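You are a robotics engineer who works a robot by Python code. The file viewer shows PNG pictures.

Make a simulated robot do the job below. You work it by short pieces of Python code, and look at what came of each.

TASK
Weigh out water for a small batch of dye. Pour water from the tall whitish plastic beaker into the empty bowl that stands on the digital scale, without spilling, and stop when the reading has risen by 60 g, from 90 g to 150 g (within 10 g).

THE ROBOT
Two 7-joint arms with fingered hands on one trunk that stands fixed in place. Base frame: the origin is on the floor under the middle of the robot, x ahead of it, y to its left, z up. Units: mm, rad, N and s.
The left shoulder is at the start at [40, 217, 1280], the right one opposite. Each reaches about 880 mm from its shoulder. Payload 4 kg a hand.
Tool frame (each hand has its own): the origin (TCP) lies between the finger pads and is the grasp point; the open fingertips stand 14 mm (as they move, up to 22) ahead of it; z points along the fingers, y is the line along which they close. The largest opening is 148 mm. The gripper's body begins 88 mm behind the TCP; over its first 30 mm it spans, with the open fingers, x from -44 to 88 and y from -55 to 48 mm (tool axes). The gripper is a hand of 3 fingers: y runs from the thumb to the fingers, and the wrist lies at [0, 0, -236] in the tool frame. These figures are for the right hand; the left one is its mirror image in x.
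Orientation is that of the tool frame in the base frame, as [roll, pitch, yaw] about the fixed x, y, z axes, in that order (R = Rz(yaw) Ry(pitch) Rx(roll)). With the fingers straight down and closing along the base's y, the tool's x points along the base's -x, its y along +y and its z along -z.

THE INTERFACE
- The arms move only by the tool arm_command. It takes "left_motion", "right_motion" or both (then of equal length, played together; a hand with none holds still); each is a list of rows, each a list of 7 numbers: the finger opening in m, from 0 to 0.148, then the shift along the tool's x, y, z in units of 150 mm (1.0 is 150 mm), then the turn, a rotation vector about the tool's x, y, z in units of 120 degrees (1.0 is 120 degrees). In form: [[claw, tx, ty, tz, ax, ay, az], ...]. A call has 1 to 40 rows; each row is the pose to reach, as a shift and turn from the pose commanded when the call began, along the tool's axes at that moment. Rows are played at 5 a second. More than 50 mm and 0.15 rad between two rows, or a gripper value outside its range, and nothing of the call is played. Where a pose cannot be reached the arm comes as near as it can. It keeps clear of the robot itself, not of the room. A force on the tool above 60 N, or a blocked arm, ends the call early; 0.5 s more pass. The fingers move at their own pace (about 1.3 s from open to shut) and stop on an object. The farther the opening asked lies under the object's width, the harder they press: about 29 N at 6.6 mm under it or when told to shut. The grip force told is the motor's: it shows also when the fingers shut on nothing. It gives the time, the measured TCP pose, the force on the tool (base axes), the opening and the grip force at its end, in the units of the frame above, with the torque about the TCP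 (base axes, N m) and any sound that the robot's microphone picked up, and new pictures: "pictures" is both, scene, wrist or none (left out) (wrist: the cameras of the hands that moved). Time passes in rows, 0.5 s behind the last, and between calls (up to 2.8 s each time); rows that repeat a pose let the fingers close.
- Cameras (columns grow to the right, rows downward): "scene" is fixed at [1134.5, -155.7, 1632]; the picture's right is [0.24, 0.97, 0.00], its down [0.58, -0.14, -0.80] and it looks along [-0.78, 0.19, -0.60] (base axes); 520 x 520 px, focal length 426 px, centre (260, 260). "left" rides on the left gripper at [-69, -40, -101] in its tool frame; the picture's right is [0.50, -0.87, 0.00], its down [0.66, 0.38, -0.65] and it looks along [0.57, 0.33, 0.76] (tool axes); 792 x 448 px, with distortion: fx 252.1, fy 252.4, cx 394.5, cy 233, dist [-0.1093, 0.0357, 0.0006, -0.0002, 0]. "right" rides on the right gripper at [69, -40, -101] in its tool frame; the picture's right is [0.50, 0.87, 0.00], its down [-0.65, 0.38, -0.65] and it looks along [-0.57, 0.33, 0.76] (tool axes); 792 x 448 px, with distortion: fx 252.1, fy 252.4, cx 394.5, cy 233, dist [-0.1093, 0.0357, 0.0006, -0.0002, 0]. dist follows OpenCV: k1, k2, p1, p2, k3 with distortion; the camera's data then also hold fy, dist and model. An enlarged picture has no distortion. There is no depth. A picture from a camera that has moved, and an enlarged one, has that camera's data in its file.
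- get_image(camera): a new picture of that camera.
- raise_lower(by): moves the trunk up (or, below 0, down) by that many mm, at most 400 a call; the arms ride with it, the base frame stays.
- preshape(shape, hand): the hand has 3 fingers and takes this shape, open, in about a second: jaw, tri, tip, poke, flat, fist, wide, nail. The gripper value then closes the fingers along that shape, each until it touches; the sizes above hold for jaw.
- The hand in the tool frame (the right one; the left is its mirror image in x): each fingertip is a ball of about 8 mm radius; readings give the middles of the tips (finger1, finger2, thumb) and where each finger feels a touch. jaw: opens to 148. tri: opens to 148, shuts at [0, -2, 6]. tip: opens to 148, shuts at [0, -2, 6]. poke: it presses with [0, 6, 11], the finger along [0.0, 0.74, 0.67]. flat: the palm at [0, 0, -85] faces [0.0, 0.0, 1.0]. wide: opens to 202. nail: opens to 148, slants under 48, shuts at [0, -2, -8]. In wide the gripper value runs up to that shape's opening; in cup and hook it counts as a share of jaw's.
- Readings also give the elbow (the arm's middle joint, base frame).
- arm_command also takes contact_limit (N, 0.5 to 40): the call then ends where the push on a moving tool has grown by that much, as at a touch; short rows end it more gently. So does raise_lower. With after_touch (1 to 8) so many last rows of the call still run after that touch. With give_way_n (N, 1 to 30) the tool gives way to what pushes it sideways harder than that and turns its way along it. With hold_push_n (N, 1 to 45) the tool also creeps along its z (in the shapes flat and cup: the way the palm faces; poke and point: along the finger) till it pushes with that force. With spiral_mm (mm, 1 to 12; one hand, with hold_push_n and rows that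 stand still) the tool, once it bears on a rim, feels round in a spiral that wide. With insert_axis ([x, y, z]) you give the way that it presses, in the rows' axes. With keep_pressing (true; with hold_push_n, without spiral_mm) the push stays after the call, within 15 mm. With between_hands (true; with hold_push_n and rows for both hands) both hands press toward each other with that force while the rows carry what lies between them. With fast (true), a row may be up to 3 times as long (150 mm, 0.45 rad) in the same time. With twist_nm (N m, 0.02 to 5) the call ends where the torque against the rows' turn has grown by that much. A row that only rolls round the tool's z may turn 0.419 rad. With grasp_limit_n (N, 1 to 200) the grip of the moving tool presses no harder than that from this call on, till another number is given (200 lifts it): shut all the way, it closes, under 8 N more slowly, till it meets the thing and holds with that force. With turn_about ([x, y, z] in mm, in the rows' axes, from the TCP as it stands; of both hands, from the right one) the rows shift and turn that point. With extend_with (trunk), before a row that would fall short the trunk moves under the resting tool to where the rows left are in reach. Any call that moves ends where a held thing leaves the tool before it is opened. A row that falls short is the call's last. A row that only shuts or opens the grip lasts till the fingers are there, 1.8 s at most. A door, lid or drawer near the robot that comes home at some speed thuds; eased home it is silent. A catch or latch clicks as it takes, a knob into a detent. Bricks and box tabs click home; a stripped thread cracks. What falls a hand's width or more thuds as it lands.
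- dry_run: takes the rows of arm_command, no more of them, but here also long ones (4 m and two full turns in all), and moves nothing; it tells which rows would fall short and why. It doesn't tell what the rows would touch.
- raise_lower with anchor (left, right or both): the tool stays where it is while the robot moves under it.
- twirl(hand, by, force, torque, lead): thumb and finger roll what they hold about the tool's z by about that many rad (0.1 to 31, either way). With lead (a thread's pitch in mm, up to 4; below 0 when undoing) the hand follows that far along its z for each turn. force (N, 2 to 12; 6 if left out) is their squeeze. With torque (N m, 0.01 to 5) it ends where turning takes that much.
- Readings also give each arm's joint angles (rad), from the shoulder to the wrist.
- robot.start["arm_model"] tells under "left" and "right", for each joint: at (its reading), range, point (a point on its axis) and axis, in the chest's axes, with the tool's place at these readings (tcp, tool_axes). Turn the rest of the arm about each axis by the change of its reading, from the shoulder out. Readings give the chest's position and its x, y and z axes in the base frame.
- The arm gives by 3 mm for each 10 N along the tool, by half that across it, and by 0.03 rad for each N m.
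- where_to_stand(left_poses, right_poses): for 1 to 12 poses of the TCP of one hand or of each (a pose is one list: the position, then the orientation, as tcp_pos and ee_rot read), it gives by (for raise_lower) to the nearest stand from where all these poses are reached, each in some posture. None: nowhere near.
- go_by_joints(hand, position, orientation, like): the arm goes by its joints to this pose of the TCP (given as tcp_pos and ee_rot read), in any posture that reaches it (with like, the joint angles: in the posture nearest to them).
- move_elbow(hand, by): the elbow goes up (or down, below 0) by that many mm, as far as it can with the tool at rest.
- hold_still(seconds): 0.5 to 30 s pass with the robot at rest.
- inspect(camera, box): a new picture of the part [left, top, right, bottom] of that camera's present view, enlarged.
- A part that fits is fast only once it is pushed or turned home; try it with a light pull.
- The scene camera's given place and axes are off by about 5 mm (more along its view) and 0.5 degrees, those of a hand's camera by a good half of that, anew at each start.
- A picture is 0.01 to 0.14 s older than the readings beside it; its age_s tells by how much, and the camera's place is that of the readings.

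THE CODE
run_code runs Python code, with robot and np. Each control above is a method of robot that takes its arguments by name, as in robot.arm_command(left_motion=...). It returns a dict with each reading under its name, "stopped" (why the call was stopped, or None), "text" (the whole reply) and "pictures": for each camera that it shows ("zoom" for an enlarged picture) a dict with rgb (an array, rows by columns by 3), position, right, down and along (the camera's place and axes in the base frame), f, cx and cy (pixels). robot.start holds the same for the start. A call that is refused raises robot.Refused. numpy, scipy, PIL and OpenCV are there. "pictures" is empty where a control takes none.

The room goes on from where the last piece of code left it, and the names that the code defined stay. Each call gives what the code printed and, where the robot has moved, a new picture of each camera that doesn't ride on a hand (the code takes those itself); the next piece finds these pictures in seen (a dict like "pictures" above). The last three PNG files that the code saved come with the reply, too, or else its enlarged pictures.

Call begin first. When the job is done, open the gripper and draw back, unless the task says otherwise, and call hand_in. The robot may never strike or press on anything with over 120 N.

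Request:
begin()

```text
The code runs in /workdir/runs/start0.
t: 0.0
left_tcp_pos: [371.2, 479.1, 1218.1]
left_ee_rot: [3.14, -0.001, 3.139]
left_force: [0.1, -0.3, 0.2]
left_wrist_torque: [0.01, -0.01, 0.03]
left_gripper_width: 147.7
left_finger_force: 0.1
left_shape: jaw
left_fingertips: [[-70.6, 40.8, 6.1], [71.0, 40.1, 6.6], [-0.2, -82.0, 6.2]]
left_joint angles: [1.77, -0.075, 1.215, 1.791, -0.946, -2.4, 0.682]
left_elbow: [397.3, 221.4, 1364.6]
right_tcp_pos: [412.0, -339.3, 1273.1]
right_ee_rot: [-3.141, -0.001, 3.141]
right_force: [-1.1, 0.1, -0.5]
right_wrist_torque: [0.02, -0.01, 0.02]
right_gripper_width: 147.7
right_finger_force: 0.0
right_shape: jaw
right_fingertips: [[71.1, 41.2, 6.7], [-71.0, 41.5, 6.3], [0.4, -82.1, 5.3]]
right_joint angles: [2.236, 1.025, -1.714, 1.81, -2.063, 2.433, 1.471]
right_elbow: [212.6, -514.0, 1405.8]
trunk travel left (down, up): [-450.0, 56.0]
chest position: [5.3, -0.0, 1279.7]
chest axes: [[1.0, 0.0004, -0.0042], [-0.0004, 1.0, 0.0006], [0.0042, -0.0006, 1.0]]
at 0 s; pictures: scene
```

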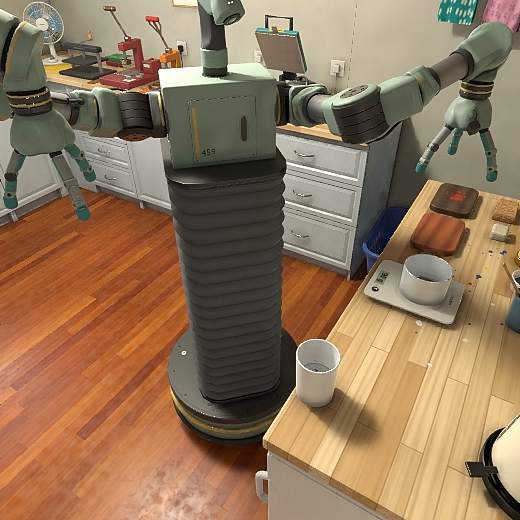

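```python
from PIL import Image
import json
def save(p,name):
    Image.fromarray(p['rgb']).save(name)
print({k:v for k,v in robot.start.items() if k not in('pictures','text')})
print({k:v for k,v in robot.start['pictures']['scene'].items() if k!='rgb'})
r=robot.inspect(camera='scene',box=[270,230,500,460]); save(r['pictures']['zoom'],'a.png')
r=robot.get_image(camera='left'); save(r['pictures']['left'],'b.png');print({k:v for k,v in r['pictures']['left'].items() if k!='rgb'})
r=robot.get_image(camera='right'); save(r['pictures']['right'],'c.png')
```

```text
{'stopped': None, 't': 0.0, 'left_tcp_pos': [371.2, 479.1, 1218.1], 'left_ee_rot': [3.14, -0.001, 3.139], 'left_force': [0.1, -0.3, 0.2], 'left_wrist_torque': [0.01, -0.01, 0.03], 'left_gripper_width': 147.7, 'left_finger_force': 0.1, 'left_shape': 'jaw', 'left_fingertips': [[-70.6, 40.8, 6.1], [71.0, 40.1, 6.6], [-0.2, -82.0, 6.2]], 'left_joint angles': [1.77, -0.075, 1.215, 1.791, -0.946, -2.4, 0.682], 'left_elbow': [397.3, 221.4, 1364.6], 'right_tcp_pos': [412.0, -339.3, 1273.1], 'right_ee_rot': [-3.141, -0.001, 3.141], 'right_force': [-1.1, 0.1, -0.5], 'right_wrist_torque': [0.02, -0.01, 0.02], 'right_gripper_width': 147.7, 'right_finger_force': 0.0, 'right_shape': 'jaw', 'right_fingertips': [[71.1, 41.2, 6.7], [-71.0, 41.5, 6.3], [0.4, -82.1, 5.3]], 'right_joint angles': [2.236, 1.025, -1.714, 1.81, -2.063, 2.433, 1.471], 'right_elbow': [212.6, -514.0, 1405.8], 'trunk travel left (down, up)': [-450.0, 56.0], 'chest position': [5.3, -0.0, 1279.7], 'chest axes': [[1.0, 0.0004, -0.0042], [-0.0004, 1.0, 0.0006], [0.0042, -0.0006, 1.0]], 'arm_model': {'left': {'at': [1.77011, -0.07418, 1.21475, 1.79071, -0.94579, -2.4007, 0.68312], 'range': [[-1.15192, 2.96706], [-0.40143, 2.56563], [-2.56563, 2.56563], [0.03491, 2.51327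], [-2.86234, 2.86234], [-2.86234, 2.86234], [-3.00197, 3.00197]], 'point': [[34.7, 147.2, 0.9], [34.7, 217.4, 0.8], [141.7, 209.2, 22.9], [391.3, 218.4, 85.1], [400.8, 304.9, 120.2], [360.2, 480.3, 177.3], [360.5, 480.3, 122.3]], 'axis': [[0.0, -1.0, 0.0006], [-0.2021, 0.0006, 0.9794], [-0.9767, 0.074, -0.2015], [-0.2147, -0.347, 0.9129], [0.2153, -0.9286, -0.3024], [0.6679, -0.5479, 0.5038], [-0.0059, -0.0006, 1.0]], 'slides': [False, False, False, False, False, False, False], 'tcp': [361.5, 480.4, -58.3], 'tool_axes': [[-1.0, 0.0014, -0.0059], [0.0014, 1.0, 0.0006], [0.0059, 0.0006, -1.0]]}, 'right': {'at': [2.23524, 1.02398, -1.71426, 1.80921, -2.06246, 2.43351, 1.47061], 'range': [[-1.15192, 2.96706], [-0.40143, 2.56563], [-2.56563, 2.56563], [0.03491, 2.51327], [-2.86234, 2.86234], [-2.86234, 2.86234], [-3.00197, 3.00197]], 'point': [[34.7, -145.6, 1.1], [34.7, -215.8, 1.1], [79.4, -309.3, 36.5], [206.3, -512.2, 131.4], [280.0, -471.1, 172.5], [399.8, -338.5, 233.6], [400.2, -338.6, 178.6]], 'axis': [[0.0, -1.0, 0.0006], [0.6198, -0.0005, -0.7847], [0.408, -0.854, 0.3228], [-0.5176, 0.0749, 0.8523], [0.6345, 0.7019, 0.3236], [0.0908, 0.8611, -0.5002], [0.0075, -0.0008, -1.0]], 'slides': [False, False, False, False, False, False, False], 'tcp': [401.6, -338.7, -2.1], 'tool_axes': [[-1.0, 0.0005, -0.0075], [0.0005, 1.0, -0.0008], [0.0075, -0.0008, -1.0]]}}}
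{'position': array([1134.5, -155.7, 1632. ]), 'right': array([0.2376, 0.9714, 0.    ]), 'down': array([ 0.5838, -0.1428, -0.7992]), 'along': array([-0.7763,  0.1899, -0.6011]), 'f': 425.8, 'cx': 260.0, 'cy': 260.0, 'age_s': 0.042}
{'position': array([ 439. ,  439.1, 1319.3]), 'right': array([-5.012e-01, -8.654e-01, -4.000e-04]), 'down': array([-0.6525,  0.3775,  0.6571]), 'along': array([-0.5685,  0.3295, -0.7539]), 'f': 252.1, 'cx': 394.5, 'cy': 233.0, 'fy': 252.4, 'dist': array([-0.1093,  0.0357,  0.0006, -0.0002,  0.    ]), 'model': 'radial', 'age_s': 0.025}
at 0 s; pictures: a.png, b.png, c.png
```

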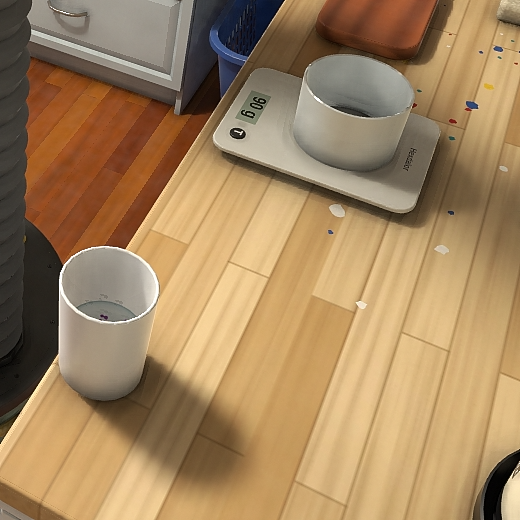

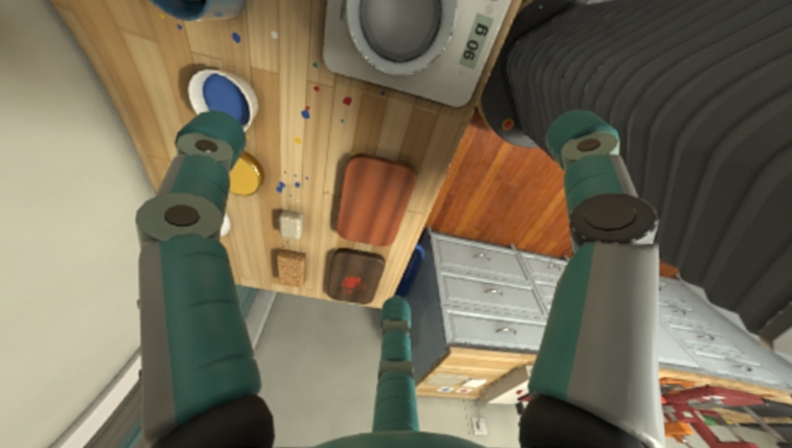

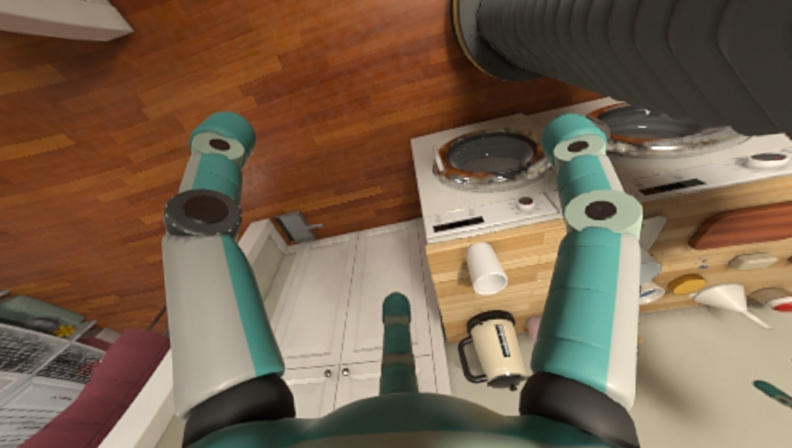

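```python
import cv2
from scipy.spatial.transform import Rotation as Rot
def ray(p,u,v):
    if 'dist' in p and p['dist'] is not None:
        K=np.array([[p['f'],0,p['cx']],[0,p.get('fy',p['f']),p['cy']],[0,0,1]])
        x,y=cv2.undistortPointsIter(np.array([[[u,v]]],float),K,np.array(p['dist'],float),None,None,(3,100,1e-9))[0,0]
    else:
        x=(u-p['cx'])/p['f']; y=(v-p['cy'])/p['f']
    d=np.array(p['along'])+x*np.array(p['right'])+y*np.array(p['down'])
    return np.array(p['position'],float),d/np.linalg.norm(d)
def atz(p,u,v,z):
    o,d=ray(p,u,v); return o+d*(z-o[2])/d[2]
def tri(*rs):
    A=np.zeros((3,3));b=np.zeros(3)
    for o,d in rs:
        M=np.eye(3)-np.outer(d,d);A+=M;b+=M@o
    x=np.linalg.solve(A,b)
    return x,[float(np.linalg.norm(np.cross(x-o,d))) for o,d in rs]
def proj(p,X):
    X=np.atleast_2d(np.array(X,float))-p['position']
    c=np.stack([X@p['right'],X@p['down'],X@p['along']],1)
    x=c[:,0]/c[:,2];y=c[:,1]/c[:,2]
    if 'dist' in p and p['dist'] is not None:
        k1,k2,p1,p2,k3=p['dist'];r2=x*x+y*y;s=1+k1*r2+k2*r2**2+k3*r2**3
        x,y=x*s+2*p1*x*y+p2*(r2+2*x*x),y*s+p1*(r2+2*y*y)+2*p2*x*y
    return np.stack([p['cx']+p['f']*x,p['cy']+p.get('fy',p['f'])*y],1)
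S=robot.get_image(camera='scene')['pictures']['scene']
L=robot.get_image(camera='left')['pictures']['left']
R_=robot.get_image(camera='right')['pictures']['right']
print('beaker top',tri(ray(S,318,355.5),ray(R_,490,283)))
print('bowl top',tri(ray(S,427.5,268),ray(L,401,12)))
print('display',tri(ray(S,381.5,277.5),ray(L,476,40)))
print('red dot',tri(ray(S,470.5,283.5),ray(L,347,101)))
print('blue dot',tri(ray(S,478.5,276.5),ray(L,305,114)))
print('corner',tri(ray(S,263,438),ray(R_,426,245)))
zb=robot.inspect(camera='scene',box=[275,325,365,415])['pictures']['zoom'];save(zb,'a.png')
zs=robot.inspect(camera='scene',box=[360,235,470,345])['pictures']['zoom'];save(zs,'b.png')
zr=robot.inspect(camera='right',box=[400,200,580,400])['pictures']['zoom'];save(zr,'c.png')
print({k:v for k,v in zb.items() if k!='rgb'})
```

```text
beaker top (array([ 644.78678705,   72.26593779, 1001.37885637]), [6.924997198970986, 6.924997198970926])
bowl top (array([ 446.45232141,  427.40679266, 1001.02140363]), [0.03805556297301124, 0.03805556297275257])
display (array([376.37860489, 355.06807513, 929.91513781]), [0.04133034797403487, 0.041330347973990336])
red dot (array([411.64746287, 570.19170601, 902.19969442]), [26.481055112241748, 26.481055112241616])
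blue dot (array([416.29283472, 616.46708061, 914.14473971]), [3.0111043898293897, 3.0111043898292786])
corner (array([709.78015134, -54.43686856, 874.02485873]), [10.478006989205051, 10.478006989204971])
{'position': array([1134.5, -155.7, 1632. ]), 'right': array([0.2376, 0.9714, 0.    ]), 'down': array([ 0.5838, -0.1428, -0.7992]), 'along': array([-0.7763,  0.1899, -0.6011]), 'f': 2460.0, 'cx': -86.7, 'cy': -375.6, 'age_s': 0.042}
at 0 s; pictures: a.png, b.png, c.png
```

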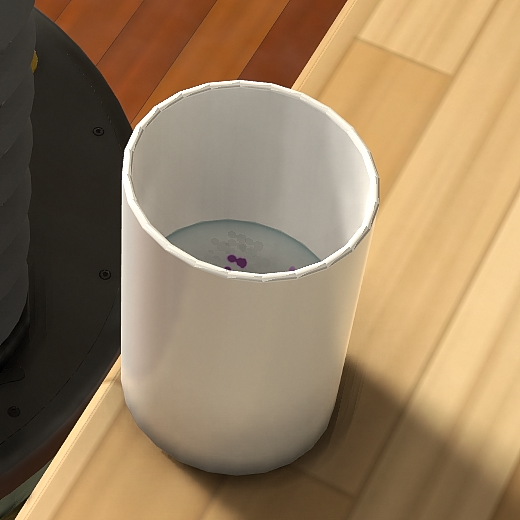

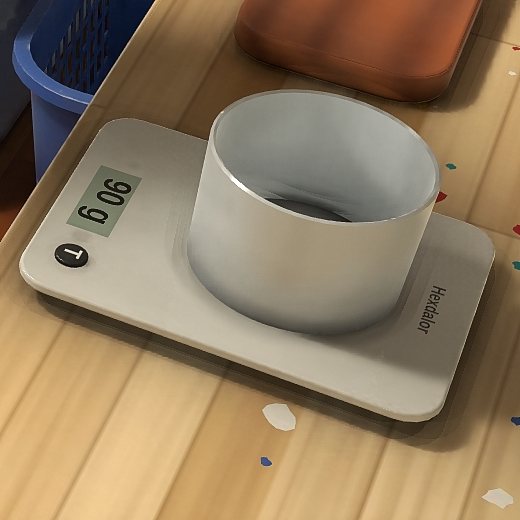

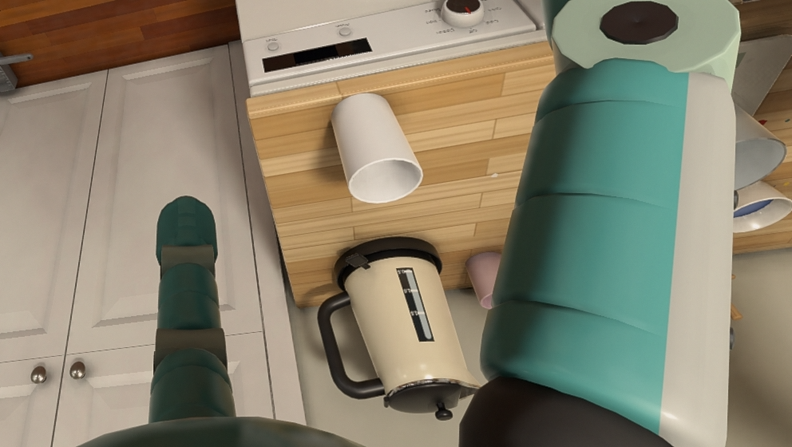

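```python
def circ(P):
    P=np.array(P)[:,:2];A=np.c_[2*P,np.ones(len(P))];s=np.linalg.lstsq(A,(P**2).sum(1),rcond=None)[0]
    r=np.sqrt(s[2]+s[0]**2+s[1]**2);return s[:2].round(1),round(r,1),np.std(np.linalg.norm(P-s[:2],axis=1)).round(2)
for z in (890,900,910):
    print(z,'corner',atz(S,263,438,z).round(),'edge',atz(S,428,180,z).round(),'side',atz(S,400,518,z).round(),'kettle',atz(S,484,462,z).round(),atz(S,510,515,z).round(),'cup',atz(S,515,330,z).round())
rimb=[(123,168),(140,122),(180,92),(240,80),(300,92),(345,121),(372,160),(380,195),(366,238),(326,268),(265,281),(205,270),(160,244),(132,208)]
for z in (990,1000,1010,1020,1030): print(z,circ([atz(zb,u,v,z) for u,v in rimb]))
bot=[(124,400),(140,432),(175,460),(230,474),(280,466),(318,442),(333,415)]
for z in (890,900,910): print('bot',z,circ([atz(zb,u,v,z) for u,v in bot]))
rimw=[(210,135),(225,108),(260,93),(300,89),(350,97),(400,119),(430,148),(440,178),(428,205),(390,222),(340,225),(290,213),(245,193),(217,165)]
for z in (980,990,1000,1010): print(z,circ([atz(zs,u,v,z) for u,v in rimw]))
botw=[(189,255),(205,287),(250,316),(310,332),(360,328),(397,305)]
for z in (920,930,940): print('botw',z,circ([atz(zs,u,v,z) for u,v in botw]))
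for u,v in [(20,275),(105,115),(500,232),(435,425)]: print(atz(zs,u,v,928).round())
rr=[(348,183),(358,167),(385,158),(410,160),(422,173),(413,191),(385,202),(360,200)]
for z in (990,1000,1010,1020,1030): print(z,circ([atz(zr,u,v,z) for u,v in rr]))
```

```text
890 corner [714. -47. 890.] edge [-169.  832.  890.] side [899. 133. 890.] kettle [851. 324. 890.] [937. 308. 890.] cup [589. 602. 890.]
900 corner [719. -48. 900.] edge [-152.  818.  900.] side [902. 129. 900.] kettle [855. 317. 900.] [940. 302. 900.] cup [597. 592. 900.]
910 corner [725. -50. 910.] edge [-134.  805.  910.] side [905. 126. 910.] kettle [859. 311. 910.] [942. 295. 910.] cup [604. 582. 910.]
990 (array([630.6,  83.7]), np.float64(42.8), np.float64(0.25))
1000 (array([638.4,  80. ]), np.float64(42.1), np.float64(0.25))
1010 (array([646.3,  76.3]), np.float64(41.5), np.float64(0.24))
1020 (array([654.1,  72.5]), np.float64(40.8), np.float64(0.24))
1030 (array([662. ,  68.8]), np.float64(40.1), np.float64(0.23))
bot 890 (array([637.7,  80.8]), np.float64(38.6), np.float64(0.36))
bot 900 (array([644.4,  77.6]), np.float64(38.1), np.float64(0.35))
bot 910 (array([651.1,  74.4]), np.float64(37.5), np.float64(0.35))
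980 (array([422.7, 449.8]), np.float64(58.4), np.float64(0.82))
990 (array([433.7, 440.5]), np.float64(57.5), np.float64(0.8))
1000 (array([444.6, 431.3]), np.float64(56.6), np.float64(0.79))
1010 (array([455.5, 422. ]), np.float64(55.7), np.float64(0.78))
botw 920 (array([437.9, 438.3]), np.float64(55.3), np.float64(0.53))
botw 930 (array([447.7, 430. ]), np.float64(54.5), np.float64(0.52))
botw 940 (array([457.5, 421.6]), np.float64(53.7), np.float64(0.51))
[421. 286. 928.]
[302. 395. 928.]
[450. 554. 928.]
[570. 435. 928.]
990 (array([657.4,  81. ]), np.float64(43.4), np.float64(0.83))
1000 (array([649.2,  69.1]), np.float64(42.3), np.float64(0.81))
1010 (array([641.1,  57.2]), np.float64(41.1), np.float64(0.79))
1020 (array([633. ,  45.3]), np.float64(40.0), np.float64(0.77))
1030 (array([624.8,  33.3]), np.float64(38.9), np.float64(0.75))
at 0 s; pictures: none, as the robot has not moved
```

```python
st={'left':None,'right':None}
last=dict(robot.start)
def RM(e): return Rot.from_euler('xyz',e).as_matrix()
def pose(h,r=None):
    r=r or last
    return np.array(r[h+'_tcp_pos'],float),RM(r[h+'_ee_rot'])
def upd(r):
    for k,v in r.items():
        if k not in('pictures',): last[k]=v
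    return r
def rows_from(p0,R0,poses,claw):
    out=[]
    for i,(p,R) in enumerate(poses):
        t=R0.T@(np.array(p)-p0)/150
        a=Rot.from_matrix(R0.T@R).as_rotvec()/np.radians(120)
        c=claw[i] if hasattr(claw,'__len__') else claw
        out.append([float(c)]+t.tolist()+a.tolist())
    return out
def interp(p0,R0,p1,R1,step=25,astep=0.08,smooth=True,n=None):
    rv=Rot.from_matrix(R0.T@R1).as_rotvec()
    k=1.5 if smooth else 1
    if n is None: n=int(max(1,np.ceil(k*np.linalg.norm(p1-p0)/step),np.ceil(k*np.linalg.norm(rv)/astep)))
    out=[]
    for i in range(1,n+1):
        s=i/n
        if smooth: s=3*s*s-2*s**3
        out.append((p0+(p1-p0)*s,R0@Rot.from_rotvec(rv*s).as_matrix()))
    return out
def brief(r,h='left'):
    print('t',r.get('t'),'stopped',r.get('stopped'),*[f"{k}={r.get(h+'_'+k)}" for k in('tcp_pos','ee_rot','force','wrist_torque','gripper_width','finger_force','joint angles','elbow')],sep=' | ')
def move(h,p1,R1=None,claw=0.148,step=35,astep=0.11,n=None,**kw):
    p0,R0=pose(h)
    if R1 is None:R1=R0
    rows=rows_from(p0,R0,interp(p0,R0,np.array(p1,float),R1,step,astep,n=n),claw)
    assert len(rows)<=40,len(rows)
    r=upd(robot.arm_command(**{h+'_motion':rows},**kw));brief(r,h);return r
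def Rz(a): return Rot.from_euler('z',a,degrees=True).as_matrix()
Rdown=np.diag([-1.,1,-1])
r=move('left',[590,400,1230],Rz(0)@Rdown,pictures='wrist')
print(r['text'])
L1=r['pictures']['left'];save(L1,'a.png')
```

```text
t | 3.3 | stopped | None | tcp_pos=[589.5, 401.1, 1231.1] | ee_rot=[3.14, -0.003, 3.141] | force=[0.6, -0.1, 0.5] | wrist_torque=[-0.03, 0.01, 0.0] | gripper_width=147.7 | finger_force=0.0 | joint angles=[1.899, -0.084, 1.553, 0.915, -0.991, -2.262, 1.524] | elbow=[388.3, 216.4, 1398.6]
t: 3.3
left_tcp_pos: [589.5, 401.1, 1231.1]
left_ee_rot: [3.14, -0.003, 3.141]
left_force: [0.6, -0.1, 0.5]
left_wrist_torque: [-0.03, 0.01, 0.0]
left_gripper_width: 147.7
left_finger_force: 0.0
left_shape: jaw
left_fingertips: [[-70.6, 40.8, 6.1], [71.0, 40.1, 6.6], [-0.2, -82.0, 6.2]]
left_joint angles: [1.899, -0.084, 1.553, 0.915, -0.991, -2.262, 1.524]
left_elbow: [388.3, 216.4, 1398.6]
right_tcp_pos: [411.7, -340.9, 1272.2]
right_ee_rot: [3.14, -0.001, 3.141]
right_force: [0.5, -0.1, -0.4]
right_wrist_torque: [-0.01, 0.02, 0.0]
right_gripper_width: 147.7
right_finger_force: 0.0
right_shape: jaw
right_fingertips: [[71.1, 41.2, 6.7], [-71.0, 41.5, 6.3], [0.4, -82.1, 5.3]]
right_joint angles: [2.236, 1.026, -1.714, 1.812, -2.061, 2.435, 1.471]
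right_elbow: [211.5, -511.1, 1409.3]
left joints allow a turn about the tool's z of: [4.887, -1.396]
trunk travel left (down, up): [-450.0, 56.0]
chest position: [5.6, 0.5, 1279.2]
chest axes: [[1.0, 0.0, -0.0046], [0.0, 1.0, 0.0008], [0.0046, -0.0008, 1.0]]
at 3 s; pictures: scene, a.png
```

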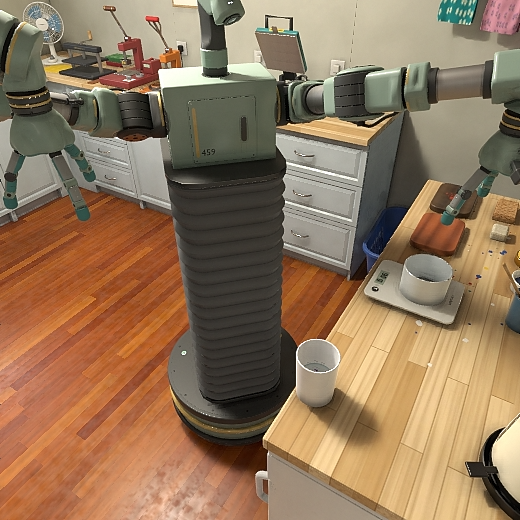

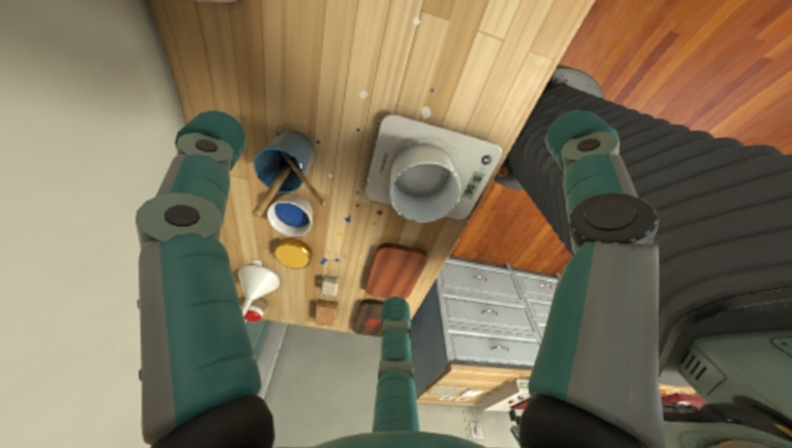

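```python
z1=robot.inspect(camera='left',box=[230,100,530,270])['pictures']['zoom'];save(z1,'a.png')
z2=robot.inspect(camera='scene',box=[420,220,520,360])['pictures']['zoom'];save(z2,'b.png')
B=np.array([644,76.]);W=np.array([445,430.])
def eul(R): return Rot.from_matrix(R).as_euler('xyz').tolist()
g2=np.array([np.cos(np.radians(330)),np.sin(np.radians(330)),0])
def pourpose(lip,uang,tilt,d=35,rb=42,g=g2):
    u=np.array([np.cos(np.radians(uang)),np.sin(np.radians(uang)),0])
    gb=Rdown@g
    R=Rz(uang-np.degrees(np.arctan2(gb[1],gb[0])))@Rdown
    ax=np.cross([0,0,1],u)
    R=Rot.from_rotvec(ax*np.radians(tilt)).as_matrix()@R
    return np.array(lip)-R@(g*rb+np.array([0,0,-d])),R
p0,R0=pose('left')
ps=[(np.array([644,76,1100.]),Rdown),(np.array([644,76,965.]),Rdown),(np.array([644,76,1080.]),Rdown)]
print(robot.dry_run(left_motion=rows_from(p0,R0,ps,0.148))['text'])
for ua in (225,200,180,250,135):
    ps=[pourpose([460,445,z],ua,t) for z,t in((1130,0),(1120,20),(1090,40),(1045,60),(1030,70),(1030,80),(1030,90))]
    print(ua,robot.dry_run(left_motion=rows_from(p0,R0,ps,0.148))['text'])
```

```text
every row is in reach
left fingertips at the last pose, as now bent (base frame): [[716.0, 117.0, 1074.0], [574.0, 116.0, 1074.0], [645.0, -7.0, 1075.0]]
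225 every row is in reach
left fingertips at the last pose, as now bent (base frame): [[489.0, 473.0, 1153.0], [439.0, 523.0, 1030.0], [539.0, 423.0, 1030.0]]
200 every row is in reach
left fingertips at the last pose, as now bent (base frame): [[498.0, 458.0, 1153.0], [474.0, 525.0, 1030.0], [523.0, 392.0, 1030.0]]
180 every row is in reach
left fingertips at the last pose, as now bent (base frame): [[501.0, 444.0, 1153.0], [501.0, 515.0, 1030.0], [501.0, 373.0, 1030.0]]
250 every row is in reach
left fingertips at the last pose, as now bent (base frame): [[474.0, 483.0, 1153.0], [407.0, 507.0, 1030.0], [541.0, 458.0, 1030.0]]
135 every row is in reach
left fingertips at the last pose, as now bent (base frame): [[489.0, 415.0, 1153.0], [539.0, 465.0, 1030.0], [439.0, 365.0, 1030.0]]
at 3 s; pictures: scene, a.png, b.png
```

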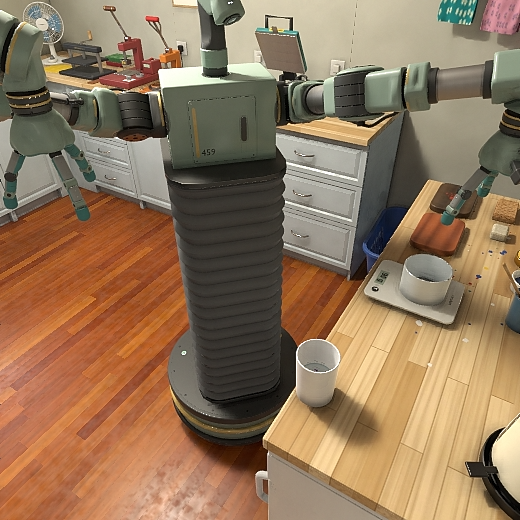

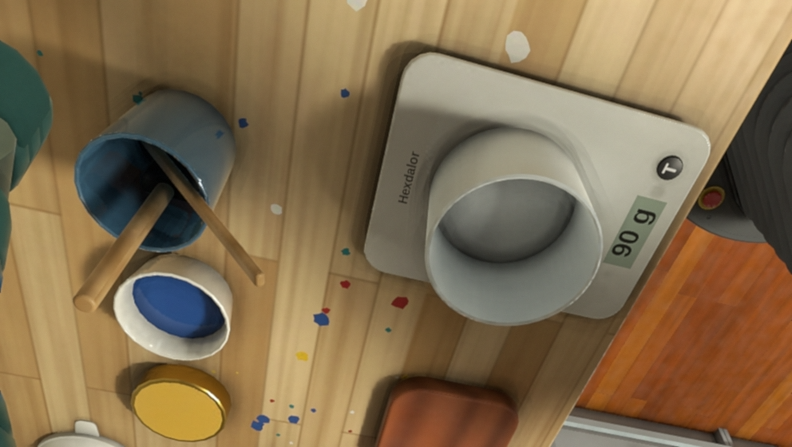

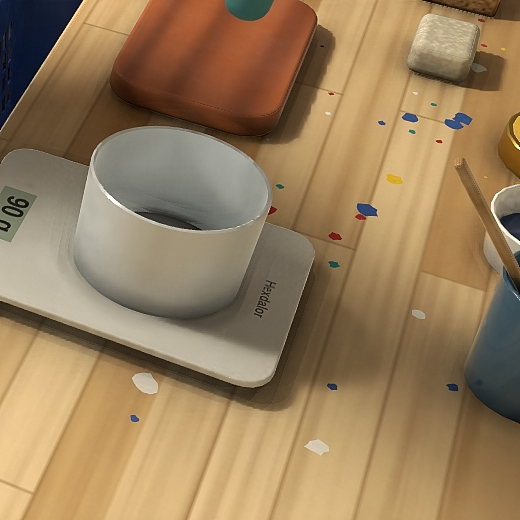

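```python
pairs={'white':((517,46),(146,383)),'white2':((277,209),(418,314)),'blue':((345,93),(332,386)),'blue2':((243,123),(452,387)),'blue3':((321,319),(367,209)),'yellow':((302,356),(394,179)),'stick':((259,280),(459,162))}
for k,(a,b) in pairs.items():
    x,e=tri(ray(z1,*a),ray(z2,*b));print(k,x.round(1),np.round(e,1))
rimL=[(426,255),(436,215),(470,185),(520,175),(565,189),(595,222),(602,255),(586,293),(550,318),(510,325),(465,314),(436,287)]
for z in (980,990,1000,1010): print(z,circ([atz(z1,u,v,z) for u,v in rimL]),circ([atz(zs,u,v,z) for u,v in rimw]))
cupL=[(76,175),(85,145),(115,133),(155,143),(190,175),(206,215),(195,240),(160,250),(115,237),(86,208)]
for z in (980,1000,1020): print(z,circ([atz(z1,u,v,z) for u,v in cupL]))
print(tri(ray(z1,670,167),ray(zs,71,255)))
```

```text
white [537.7 372.9 917.3] [0. 0.]
white2 [528.6 570.8 924.9] [2.4 2.4]
blue [569.1 481.3 920.1] [1.3 1.3]
blue2 [587.5 552.2 920.2] [2.3 2.3]
blue3 [437.7 596.2 936.5] [1.3 1.3]
yellow [416.4 631.8 940.3] [1.7 1.7]
stick [ 549.4  527.4 1073. ] [1.6 1.6]
980 (array([439.5, 428.1]), np.float64(57.8), np.float64(1.44)) (array([422.7, 449.8]), np.float64(58.4), np.float64(0.82))
990 (array([445.7, 426.2]), np.float64(56.1), np.float64(1.4)) (array([433.7, 440.5]), np.float64(57.5), np.float64(0.8))
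1000 (array([451.9, 424.3]), np.float64(54.5), np.float64(1.36)) (array([444.6, 431.3]), np.float64(56.6), np.float64(0.79))
1010 (array([458.1, 422.4]), np.float64(52.8), np.float64(1.32)) (array([455.5, 422. ]), np.float64(55.7), np.float64(0.78))
980 (array([593.1, 607.5]), np.float64(38.5), np.float64(1.0))
1000 (array([596.8, 593.4]), np.float64(36.3), np.float64(0.95))
1020 (array([600.4, 579.3]), np.float64(34.1), np.float64(0.89))
(array([421.77411468, 314.91833535, 935.29492358]), [1.6277282643033153, 1.6277282643034596])
at 3 s; pictures: none, as the robot has not moved
```

```python
views=[z1]
r=move('left',[470,350,1170],Rdown)
robot.hold_still(seconds=0.5)
La=robot.get_image(camera='left')['pictures']['left'];save(La,'a.png')
r=move('left',[600,230,1170],Rdown)
robot.hold_still(seconds=0.5)
Lb=robot.get_image(camera='left')['pictures']['left'];save(Lb,'b.png')
r=move('left',[644,76,1110],Rdown)
robot.hold_still(seconds=0.5)
Lc=robot.get_image(camera='left')['pictures']['left'];save(Lc,'c.png')
```

```text
t | 5.2 | stopped | None | tcp_pos=[469.7, 349.5, 1168.6] | ee_rot=[-3.138, 0.0, 3.141] | force=[-0.5, 0.1, -0.3] | wrist_torque=[0.01, 0.01, -0.01] | gripper_width=147.7 | finger_force=0.1 | joint angles=[1.672, -0.412, 1.304, 1.756, -0.834, -2.36, 1.075] | elbow=[387.1, 97.8, 1327.5]
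t | 7.0 | stopped | None | tcp_pos=[525.9, 299.1, 1169.2] | ee_rot=[3.141, -0.001, -3.14] | force=[-0.5, 0.0, 0.4] | wrist_torque=[0.03, -0.01, 0.02] | gripper_width=147.7 | finger_force=0.0 | joint angles=[1.541, -0.419, 1.077, 1.548, -0.265, -2.824, 1.719] | elbow=[383.5, 91.6, 1278.7]
t | 8.5 | stopped | None | tcp_pos=[530.9, 295.8, 1168.0] | ee_rot=[3.141, 0.001, -3.14] | force=[0.7, 0.0, 0.4] | wrist_torque=[0.02, 0.0, 0.0] | gripper_width=147.7 | finger_force=0.1 | joint angles=[1.541, -0.419, 1.08, 1.534, -0.269, -2.81, 1.726] | elbow=[385.6, 92.8, 1279.5]
at 9 s; pictures: scene, a.png, b.png, c.png
```

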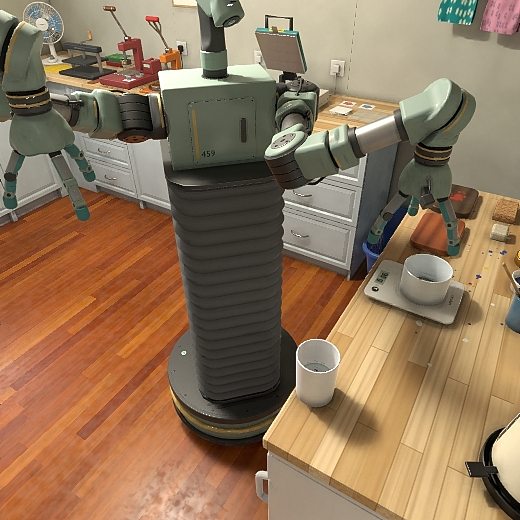

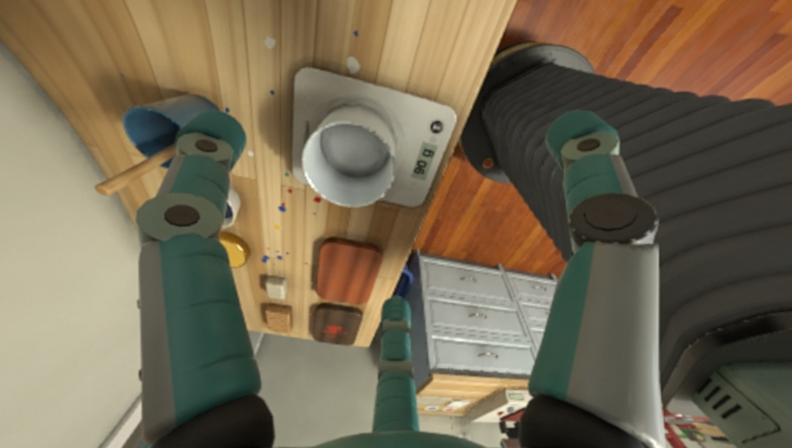

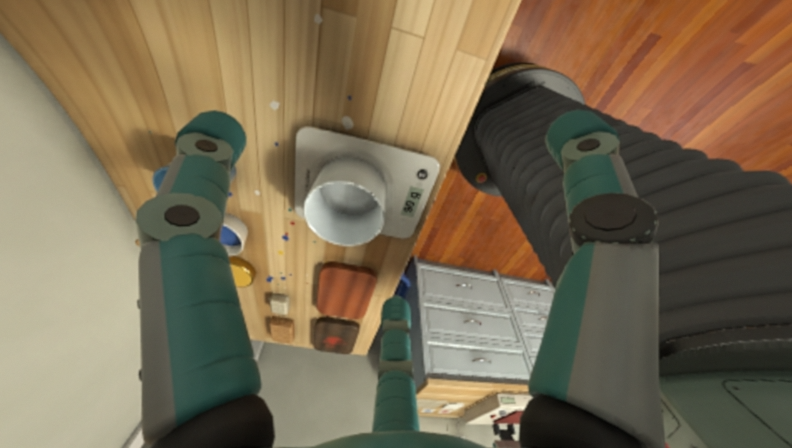

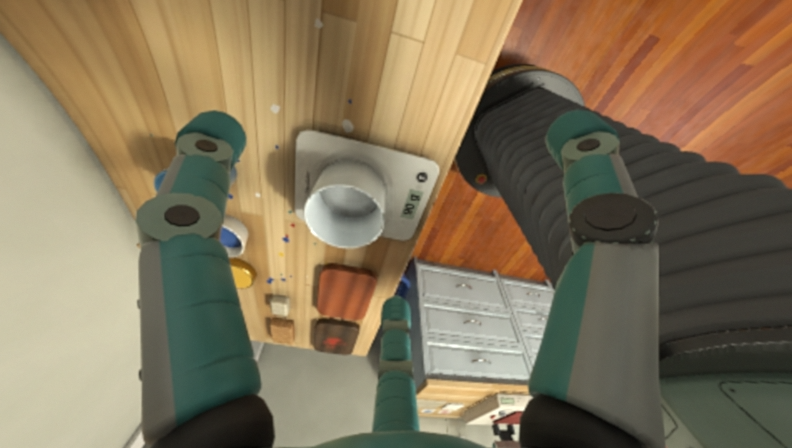

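```python
print(r['text'])
AM=robot.start['arm_model']
def chest(r=None):
    r=r or last
    return np.array(r['chest position'],float),np.array(r['chest axes'],float).T
def fk(h,q,ch=None,full=False):
    m=AM[h];R=np.eye(3);t=np.zeros(3);pts=[];axs=[]
    for i in range(7):
        a=np.array(m['axis'][i]);a=a/np.linalg.norm(a);p=np.array(m['point'][i])
        pts.append(R@p+t);axs.append(R@a)
        Ri=Rot.from_rotvec(a*(q[i]-m['at'][i])).as_matrix()
        t=R@(p-Ri@p)+t;R=R@Ri
    cp,cR=ch or chest()
    P=cR@(R@np.array(m['tcp'])+t)+cp
    RR=cR@R@np.array(m['tool_axes']).T
    if full: return P,RR,[cR@p+cp for p in pts],[cR@a for a in axs]
    return P,RR
print(fk('left',last['left_joint angles']),pose('left'))
from scipy.optimize import least_squares
def ik(h,p,R,q0,dz=0,w=0.0):
    rg=np.array(AM[h]['range']);cp,cR=chest();ch=(cp+[0,0,dz],cR)
    q0=np.clip(q0,rg[:,0]+.021,rg[:,1]-.021)
    def f(q):
        P,RR=fk(h,q,ch);return np.r_[(P-p),200*Rot.from_matrix(R.T@RR).as_rotvec(),w*(q-q0)]
    s=least_squares(f,q0,bounds=(rg[:,0]+.02,rg[:,1]-.02),max_nfev=60)
    return s.x,np.linalg.norm(s.fun[:6])
rng=np.random.default_rng(0)
rg=np.array(AM['left']['range'])
for dz in (0,):
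  for i in range(30):
    q,e=ik('left',np.array([644,76,965.]),Rdown,rng.uniform(rg[:,0],rg[:,1]),dz)
    if e<1: print(dz,q.round(2),fk('left',q,full=True)[2][3].round())
```

```text
t: 8.5
left_tcp_pos: [530.9, 295.8, 1168.0]
left_ee_rot: [3.141, 0.001, -3.14]
left_force: [0.7, 0.0, 0.4]
left_wrist_torque: [0.02, 0.0, 0.0]
left_gripper_width: 147.7
left_finger_force: 0.1
left_shape: jaw
left_fingertips: [[-70.6, 40.8, 6.1], [71.0, 40.1, 6.6], [-0.2, -82.0, 6.2]]
left_joint angles: [1.541, -0.419, 1.08, 1.534, -0.269, -2.81, 1.726]
left_elbow: [385.6, 92.8, 1279.5]
left hand out of reach, approached as far as the arm can: row 2 (row 2: joint 2, 6 at its end (1 is at the shoulder); short by 15.0 mm and 0.0 rad)
right_tcp_pos: [412.0, -339.7, 1272.7]
right_ee_rot: [3.14, -0.001, 3.141]
right_force: [-0.2, 0.0, 0.2]
right_wrist_torque: [0.01, 0.0, 0.02]
right_gripper_width: 147.7
right_finger_force: 0.1
right_shape: jaw
right_fingertips: [[71.1, 41.2, 6.7], [-71.0, 41.5, 6.3], [0.4, -82.1, 5.3]]
right_joint angles: [2.246, 1.018, -1.719, 1.799, -2.063, 2.445, 1.459]
right_elbow: [213.0, -514.0, 1407.9]
left joints allow a turn about the tool's z of: [4.712, -1.222]
trunk travel left (down, up): [-450.0, 56.0]
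chest position: [4.7, -1.8, 1275.3]
chest axes: [[1.0, 0.0, -0.0045], [0.0, 1.0, 0.0014], [0.0045, -0.0014, 1.0]]
(array([ 524.58479343,  297.23000404, 1170.6700268 ]), array([[-1.00002270e+00, -1.38599588e-03,  3.11318358e-03],
       [-1.38506813e-03,  1.00000102e+00, -5.74487330e-04],
       [-3.11322733e-03, -5.87041080e-04, -1.00002368e+00]])) (array([ 530.9,  295.8, 1168. ]), array([[-9.99998232e-01, -1.59324529e-03,  9.99054498e-04],
       [-1.59265212e-03,  9.99998555e-01,  5.94245456e-04],
       [-9.99999833e-04,  5.92653259e-04, -9.99999324e-01]]))
0 [ 1.18 -0.08 -0.51  0.7   2.76  2.28 -2.  ] [ 384.  171. 1161.]
0 [ 1.35  0.06 -1.26  0.7  -2.57  1.94 -1.6 ] [ 399.  210. 1206.]
0 [ 1.37  0.07 -1.3   0.7  -2.51  1.92 -1.58] [ 400.  211. 1209.]
0 [ 1.41  0.08 -1.45  0.7  -2.34  1.84 -1.53] [ 402.  213. 1221.]
0 [ 1.19 -0.06 -0.6   0.7   1.35 -2.25  2.81] [ 386.  177. 1164.]
0 [ 1.55  0.06 -1.9   0.7   2.29 -1.6   2.66] [ 405.  209. 1257.]
0 [ 1.5   0.07 -1.76  0.7   2.18 -1.67  2.7 ] [ 405.  212. 1246.]
0 [ 1.4   0.07 -1.4   0.7  -2.39  1.86 -1.54] [ 401.  213. 1217.]
at 9 s; pictures: none, as the robot has not moved
```

```python
def jac(h,q,ch=None):
    P,R,pts,axs=fk(h,q,ch,True)
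    return P,R,np.array([np.r_[np.cross(a,P-p),200*a] for p,a in zip(pts,axs)]).T,pts
def track(h,q,poses,k=0.05,dz=0):
    rg=np.array(AM[h]['range']);mid=rg.mean(1);half=(rg[:,1]-rg[:,0])/2
    cp,cR=chest();ch=(cp+[0,0,dz],cR);out=[]
    q=np.array(q,float)
    for p,Rt in poses:
        for it in range(6):
            P,R,J,pts=jac(h,q,ch)
            e=np.r_[p-P,200*Rot.from_matrix(Rt@R.T).as_rotvec()]
            Jp=J.T@np.linalg.inv(J@J.T+4*np.eye(6))
            g=-((q-mid)/half)**5*k*(it<3)
            q=np.clip(q+Jp@e+(np.eye(7)-np.linalg.pinv(J)@J)@g,rg[:,0],rg[:,1])
        P,R,J,pts=jac(h,q,ch)
        out.append((q.copy(),np.linalg.norm(np.r_[p-P,200*Rot.from_matrix(Rt@R.T).as_rotvec()]),np.linalg.svd(J)[1][-1],pts[3]))
    return out
g1=np.array([0,1.,0])
def fullpath(ua,g,yaw0):
    u=np.array([np.cos(np.radians(ua)),np.sin(np.radians(ua))])
    lip=np.array([447,428.])-20*u
    Rg=Rz(yaw0)@Rdown
    key=[(np.array([644,76,1090.]),Rg),(np.array([644,76,965.]),Rg),(np.array([644,76,1110.]),Rg)]
    key+=[pourpose([*lip,z],ua,t,g=g) for z,t in((1140,0),(1120,20),(1090,40),(1045,60),(1030,70),(1030,80))]
    ps=[];idx=[]
    for a,b in zip(key[:-1],key[1:]):
        ps+=interp(*a,*b,step=20,astep=0.06,smooth=False);idx.append(len(ps)-1)
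    return key,ps,idx
for name,q0 in (('pos',[1.8,0.08,-1.6,0.7,-2.2,1.9,-1.5]),('neg',[1.8,0.06,-1.6,0.7,2.1,-1.9,2.6])):
  for ua in (160,180,200,250,270):
    for gn,g in (('g1',g1),('g2',g2)):
        gb=Rdown@g; yaw=(ua-np.degrees(np.arctan2(gb[1],gb[0]))+180)%360-180
        key,ps,idx=fullpath(ua,g,yaw)
        best=None
        for q7 in (-2,0,2):
            qq=np.array(q0);qq[6]=q7
            q,e=ik('left',*key[0],qq,w=0.5)
            if e<2 and (q[5]>0)==(name=='pos'): best=q;break
        if best is None: print(name,ua,gn,'no start');continue
        o=track('left',best,ps)
        Q=np.array([x[0] for x in o]);marg=np.minimum(Q-rg[:,0],rg[:,1]-Q).min(0)
        print(name,ua,gn,'yaw',round(yaw),'err',round(max(x[1] for x in o),1),'sv',round(min(x[2] for x in o)),'svpour',round(min(x[2] for x in o[idx[-3]:])),'marg',marg.round(1),'q0',best.round(1),'qend',Q[-1].round(1),o[-1][3].round())
```

```text
pos 160 g1 yaw 70 err 300.8 sv 13 svpour 13 marg [0.9 0.5 0.  0.3 0.  0.8 0.6] q0 [ 1.6  0.1 -1.4  0.7 -2.4  2.1 -0.4] qend [ 2.   1.6 -2.5  2.2 -2.9  0.3  2.4] [  42.  581. 1250.]
pos 160 g2 yaw -50 err 269.7 sv 13 svpour 13 marg [0.8 0.5 0.  0.3 0.  0.9 0.5] q0 [ 1.7  0.1 -1.6  0.7 -2.1  2.  -2.4] qend [ 2.2  1.7 -2.6  2.2 -2.9  0.3  0.2] [  42.  581. 1248.]
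pos 180 g1 yaw 90 err 290.4 sv 39 svpour 49 marg [1.1 0.5 0.7 0.  0.  0.8 1.5] q0 [ 1.6  0.1 -1.3  0.7 -2.5  2.1 -0.1] qend [ 0.9  1.6 -1.4  2.5 -2.9  1.2  1.5] [  63.  581. 1263.]
pos 180 g2 yaw -30 err 290.0 sv 38 svpour 49 marg [1.  0.5 0.6 0.  0.  0.9 0.7] q0 [ 1.7  0.1 -1.6  0.7 -2.1  2.  -2.1] qend [ 0.9  1.6 -1.5  2.5 -2.9  1.2 -0.6] [  62.  581. 1263.]
pos 200 g1 yaw 110 err 259.8 sv 39 svpour 70 marg [0.8 0.5 0.  0.  0.  0.7 0.9] q0 [ 1.6  0.1 -1.3  0.7 -2.6  2.2  0.2] qend [ 2.2  0.7 -2.6  2.5 -2.9  2.   2.1] [ 292.  438. 1422.]
pos 200 g2 yaw -10 err 244.2 sv 38 svpour 70 marg [0.8 0.5 0.  0.  0.  0.9 1. ] q0 [ 1.7  0.1 -1.6  0.7 -2.2  2.  -1.8] qend [ 2.2  0.7 -2.6  2.5 -2.9  2.   0. ] [ 292.  437. 1422.]
pos 250 g1 yaw 160 err 105.9 sv 39 svpour 104 marg [0.9 0.5 0.  0.4 0.  0.6 0.8] q0 [ 1.6  0.1 -1.5  0.7 -2.3  2.1  1.2] qend [ 2.   0.5 -2.6  2.1 -2.9  2.3  2.2] [ 356.  369. 1379.]
pos 250 g2 yaw 40 err 106.2 sv 39 svpour 104 marg [0.9 0.5 0.  0.4 0.  0.6 1.8] q0 [ 1.6  0.1 -1.5  0.7 -2.3  2.1 -0.9] qend [ 2.   0.5 -2.6  2.1 -2.9  2.3  0.1] [ 356.  369. 1379.]
pos 270 g1 yaw -180 err 47.7 sv 39 svpour 113 marg [0.9 0.5 0.  0.6 0.  0.4 1.1] q0 [ 1.6  0.1 -1.4  0.7 -2.4  2.1  1.5] qend [ 1.9  0.5 -2.6  1.8 -2.9  2.5  1.9] [ 360.  379. 1345.]
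pos 270 g2 yaw 60 err 47.8 sv 39 svpour 113 marg [0.9 0.5 0.  0.6 0.  0.4 2.2] q0 [ 1.6  0.1 -1.4  0.7 -2.4  2.1 -0.6] qend [ 1.9  0.5 -2.6  1.8 -2.9  2.5 -0.1] [ 360.  379. 1345.]
neg 160 g1 yaw 70 err 0.0 sv 12 svpour 12 marg [1.3 0.5 1.  0.5 0.5 0.7 0.4] q0 [ 1.6  0.1 -1.6  0.7  2.3 -2.  -2.2] qend [ 0.5  1.5 -1.1  2.  -1.3 -0.4 -0.3] [  68.  580. 1252.]
neg 160 g2 yaw -50 err 176.3 sv 12 svpour 12 marg [1.2 0.5 0.6 0.5 0.4 0.8 0. ] q0 [ 1.8  0.1 -2.   0.7  2.6 -1.8  1.9] qend [ 0.5  1.5 -1.1  2.  -1.3 -0.4  3. ] [  68.  580. 1253.]
neg 180 g1 yaw 90 err 0.0 sv 43 svpour 48 marg [1.3 0.5 1.  0.3 0.5 0.7 0.9] q0 [ 1.7  0.1 -1.6  0.7  2.3 -2.  -1.8] qend [ 0.7  1.5 -1.4  2.2 -0.4 -0.9 -0.9] [  82.  578. 1240.]
neg 180 g2 yaw -30 err 64.4 sv 41 svpour 49 marg [1.2 0.5 0.6 0.3 0.3 0.9 0. ] q0 [ 1.8  0.1 -2.1  0.7  2.6 -1.7  2.2] qend [ 0.7  1.5 -1.3  2.2 -0.4 -0.9  3. ] [  81.  578. 1238.]
neg 200 g1 yaw 110 err 0.0 sv 42 svpour 68 marg [1.3 0.5 0.9 0.2 0.5 0.7 1.3] q0 [ 1.7  0.1 -1.7  0.7  2.3 -1.9 -1.5] qend [ 0.9  1.4 -1.5  2.3  0.  -1.5 -0.8] [ 121.  567. 1214.]
neg 200 g2 yaw -10 err 35.7 sv 42 svpour 68 marg [1.1 0.5 0.8 0.2 0.5 0.8 0. ] q0 [ 1.7  0.1 -1.7  0.7  2.4 -1.9  2.7] qend [ 0.2  1.3 -0.7  2.3  0.  -1.4  3. ] [  90.  560. 1161.]
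neg 250 g1 yaw 160 err 0.9 sv 42 svpour 46 marg [1.2 0.5 0.  0.4 0.5 0.1 2.1] q0 [ 1.7  0.1 -1.8  0.7  2.5 -1.8 -0.7] qend [ 1.8  0.7 -2.6  2.1  1.9 -2.8  0.8] [ 325.  441. 1316.]
neg 250 g2 yaw 40 err 0.0 sv 38 svpour 38 marg [1.2 0.5 0.  0.4 0.5 0.  0.2] q0 [ 1.6  0.1 -1.5  0.7  2.2 -2.1 -2.7] qend [ 1.8  0.7 -2.5  2.1  1.9 -2.8 -1.3] [ 323.  444. 1313.]
neg 270 g1 yaw -180 err 14.7 sv 41 svpour 88 marg [1.1 0.5 0.  0.6 0.4 0.2 2.2] q0 [ 1.8  0.1 -1.9  0.7  2.5 -1.8 -0.4] qend [ 1.8  0.6 -2.6  1.8  2.2 -2.6  0.8] [ 352.  399. 1328.]
neg 270 g2 yaw 60 err 14.1 sv 43 svpour 85 marg [1.1 0.5 0.  0.6 0.5 0.2 0.5] q0 [ 1.6  0.1 -1.5  0.7  2.3 -2.  -2.3] qend [ 1.8  0.6 -2.6  1.8  2.2 -2.7 -1.3] [ 352.  399. 1328.]
at 9 s; pictures: none, as the robot has not moved
```

```python
def brief(r,h='left'):
    print('t',r.get('t'),'stopped',r.get('stopped'),*[f"{k}={r.get(h+'_'+k)}" for k in('tcp_pos','ee_rot','force','wrist_torque','gripper_width','finger_force','joint angles','elbow')],sep=' | ')
    for l in r['text'].split('\n'):
        if ':' not in l or not (l.startswith('left_') or l.startswith('right_') or l.startswith('t:') or l.startswith('chest') or l.startswith('trunk') or 'joints allow' in l): print('   >>',l)
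r=move('left',[560,380,1260],Rdown)
Rg=Rz(90)@Rdown
q,e=ik('left',np.array([600,180,1230.]),Rg,np.array([1.9,0.3,-1.6,0.9,2.3,-2.0,-1.8]),w=0.5);print(q.round(2),e)
try:
    r=upd(robot.go_by_joints(hand='left',position=[600,180,1230],orientation=eul(Rg),like=q.tolist()));brief(r)
except robot.Refused as ex: print('refused',ex)
```

```text
t | 10.7 | stopped | None | tcp_pos=[561.6, 381.4, 1259.4] | ee_rot=[-3.14, -0.001, -3.14] | force=[0.9, -0.1, 0.8] | wrist_torque=[0.0, 0.01, -0.01] | gripper_width=147.7 | finger_force=0.0 | joint angles=[1.843, -0.157, 1.29, 1.084, -0.592, -2.613, 1.662] | elbow=[389.8, 188.8, 1385.1]
[ 1.95  0.38 -1.7   1.04  2.64 -2.19 -1.71] 0.0007377106659976881
t | 17.2 | stopped | None | tcp_pos=[598.9, 178.8, 1229.7] | ee_rot=[-3.14, 0.003, -1.568] | force=[1.2, -0.3, -0.2] | wrist_torque=[-0.01, 0.02, 0.0] | gripper_width=147.7 | finger_force=0.0 | joint angles=[1.941, 0.396, -1.665, 1.072, 2.63, -2.217, -1.663] | elbow=[367.1, 330.6, 1404.4]
at 17 s; pictures: scene
```

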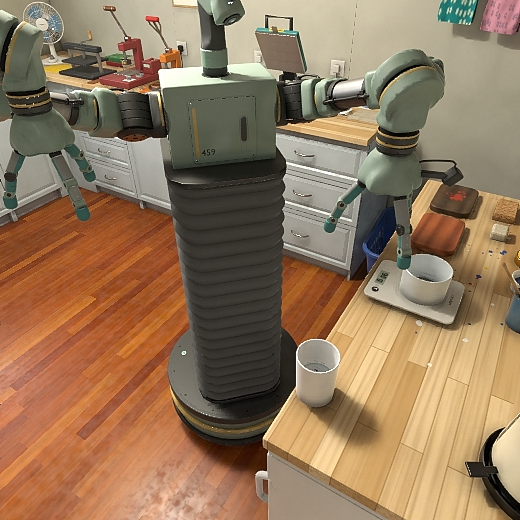

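```python
Ld=robot.get_image(camera='left')['pictures']['left'];save(Ld,'a.png')
r=move('left',[644,76,1110],Rg,claw=0.082)
r=upd(robot.hold_still(seconds=0.5));print(r['left_fingertips'])
Le=robot.get_image(camera='left')['pictures']['left'];save(Le,'b.png')
z3=robot.inspect(camera='scene',box=[230,170,470,410])['pictures']['zoom'];save(z3,'c.png')
```

```text
t | 19.7 | stopped | None | tcp_pos=[645.4, 77.1, 1109.1] | ee_rot=[3.139, -0.003, -1.577] | force=[0.1, 0.8, -0.1] | wrist_torque=[0.03, 0.01, 0.02] | gripper_width=81.4 | finger_force=0.1 | joint angles=[1.691, 0.112, -1.59, 0.778, 2.335, -2.023, -1.803] | elbow=[406.0, 227.8, 1321.6]
[[-43.1, 24.4, 5.9], [41.8, 23.8, 5.9], [-0.5, -49.4, 6.1]]
at 20 s; pictures: scene, a.png, b.png, c.png
```

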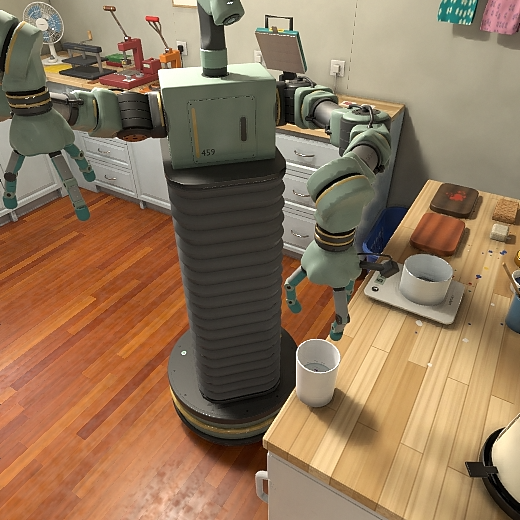

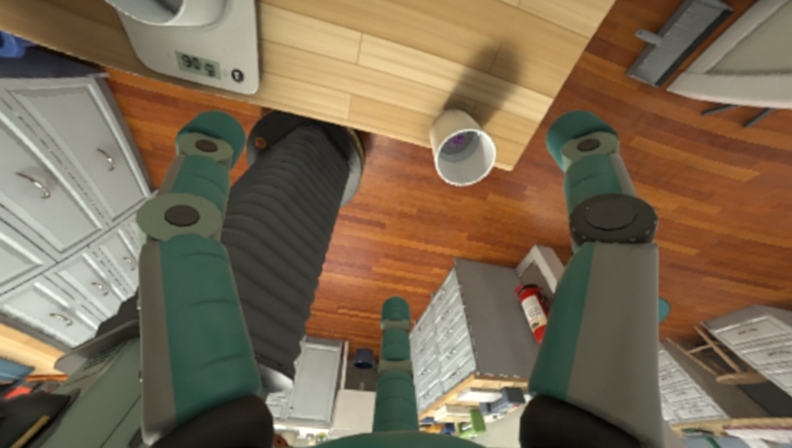

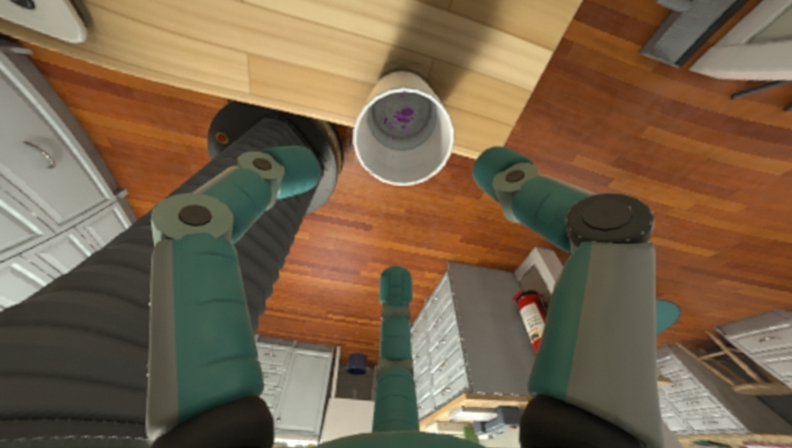

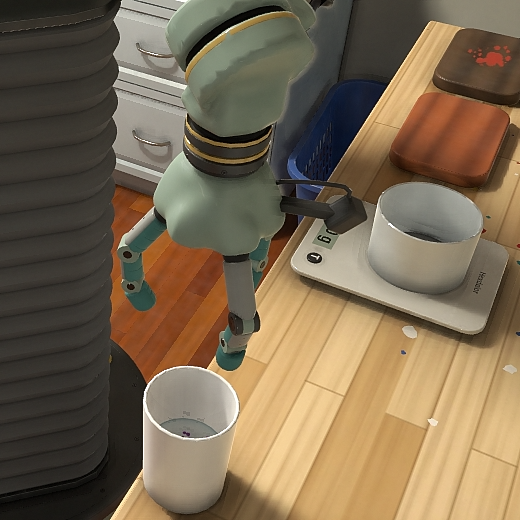

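```python
z4=robot.inspect(camera='left',box=[290,60,520,190])['pictures']['zoom'];save(z4,'a.png')
def crop(p,box,s,name):
    im=Image.fromarray(p['rgb']).crop(box).resize(((box[2]-box[0])*s,(box[3]-box[1])*s),Image.BICUBIC);im.save(name)
crop(Ld,(400,90,540,200),6,'b.png')
crop(La,(250,20,470,220),4,'c.png')
```

```text
at 20 s; pictures: a.png, b.png, c.png
```

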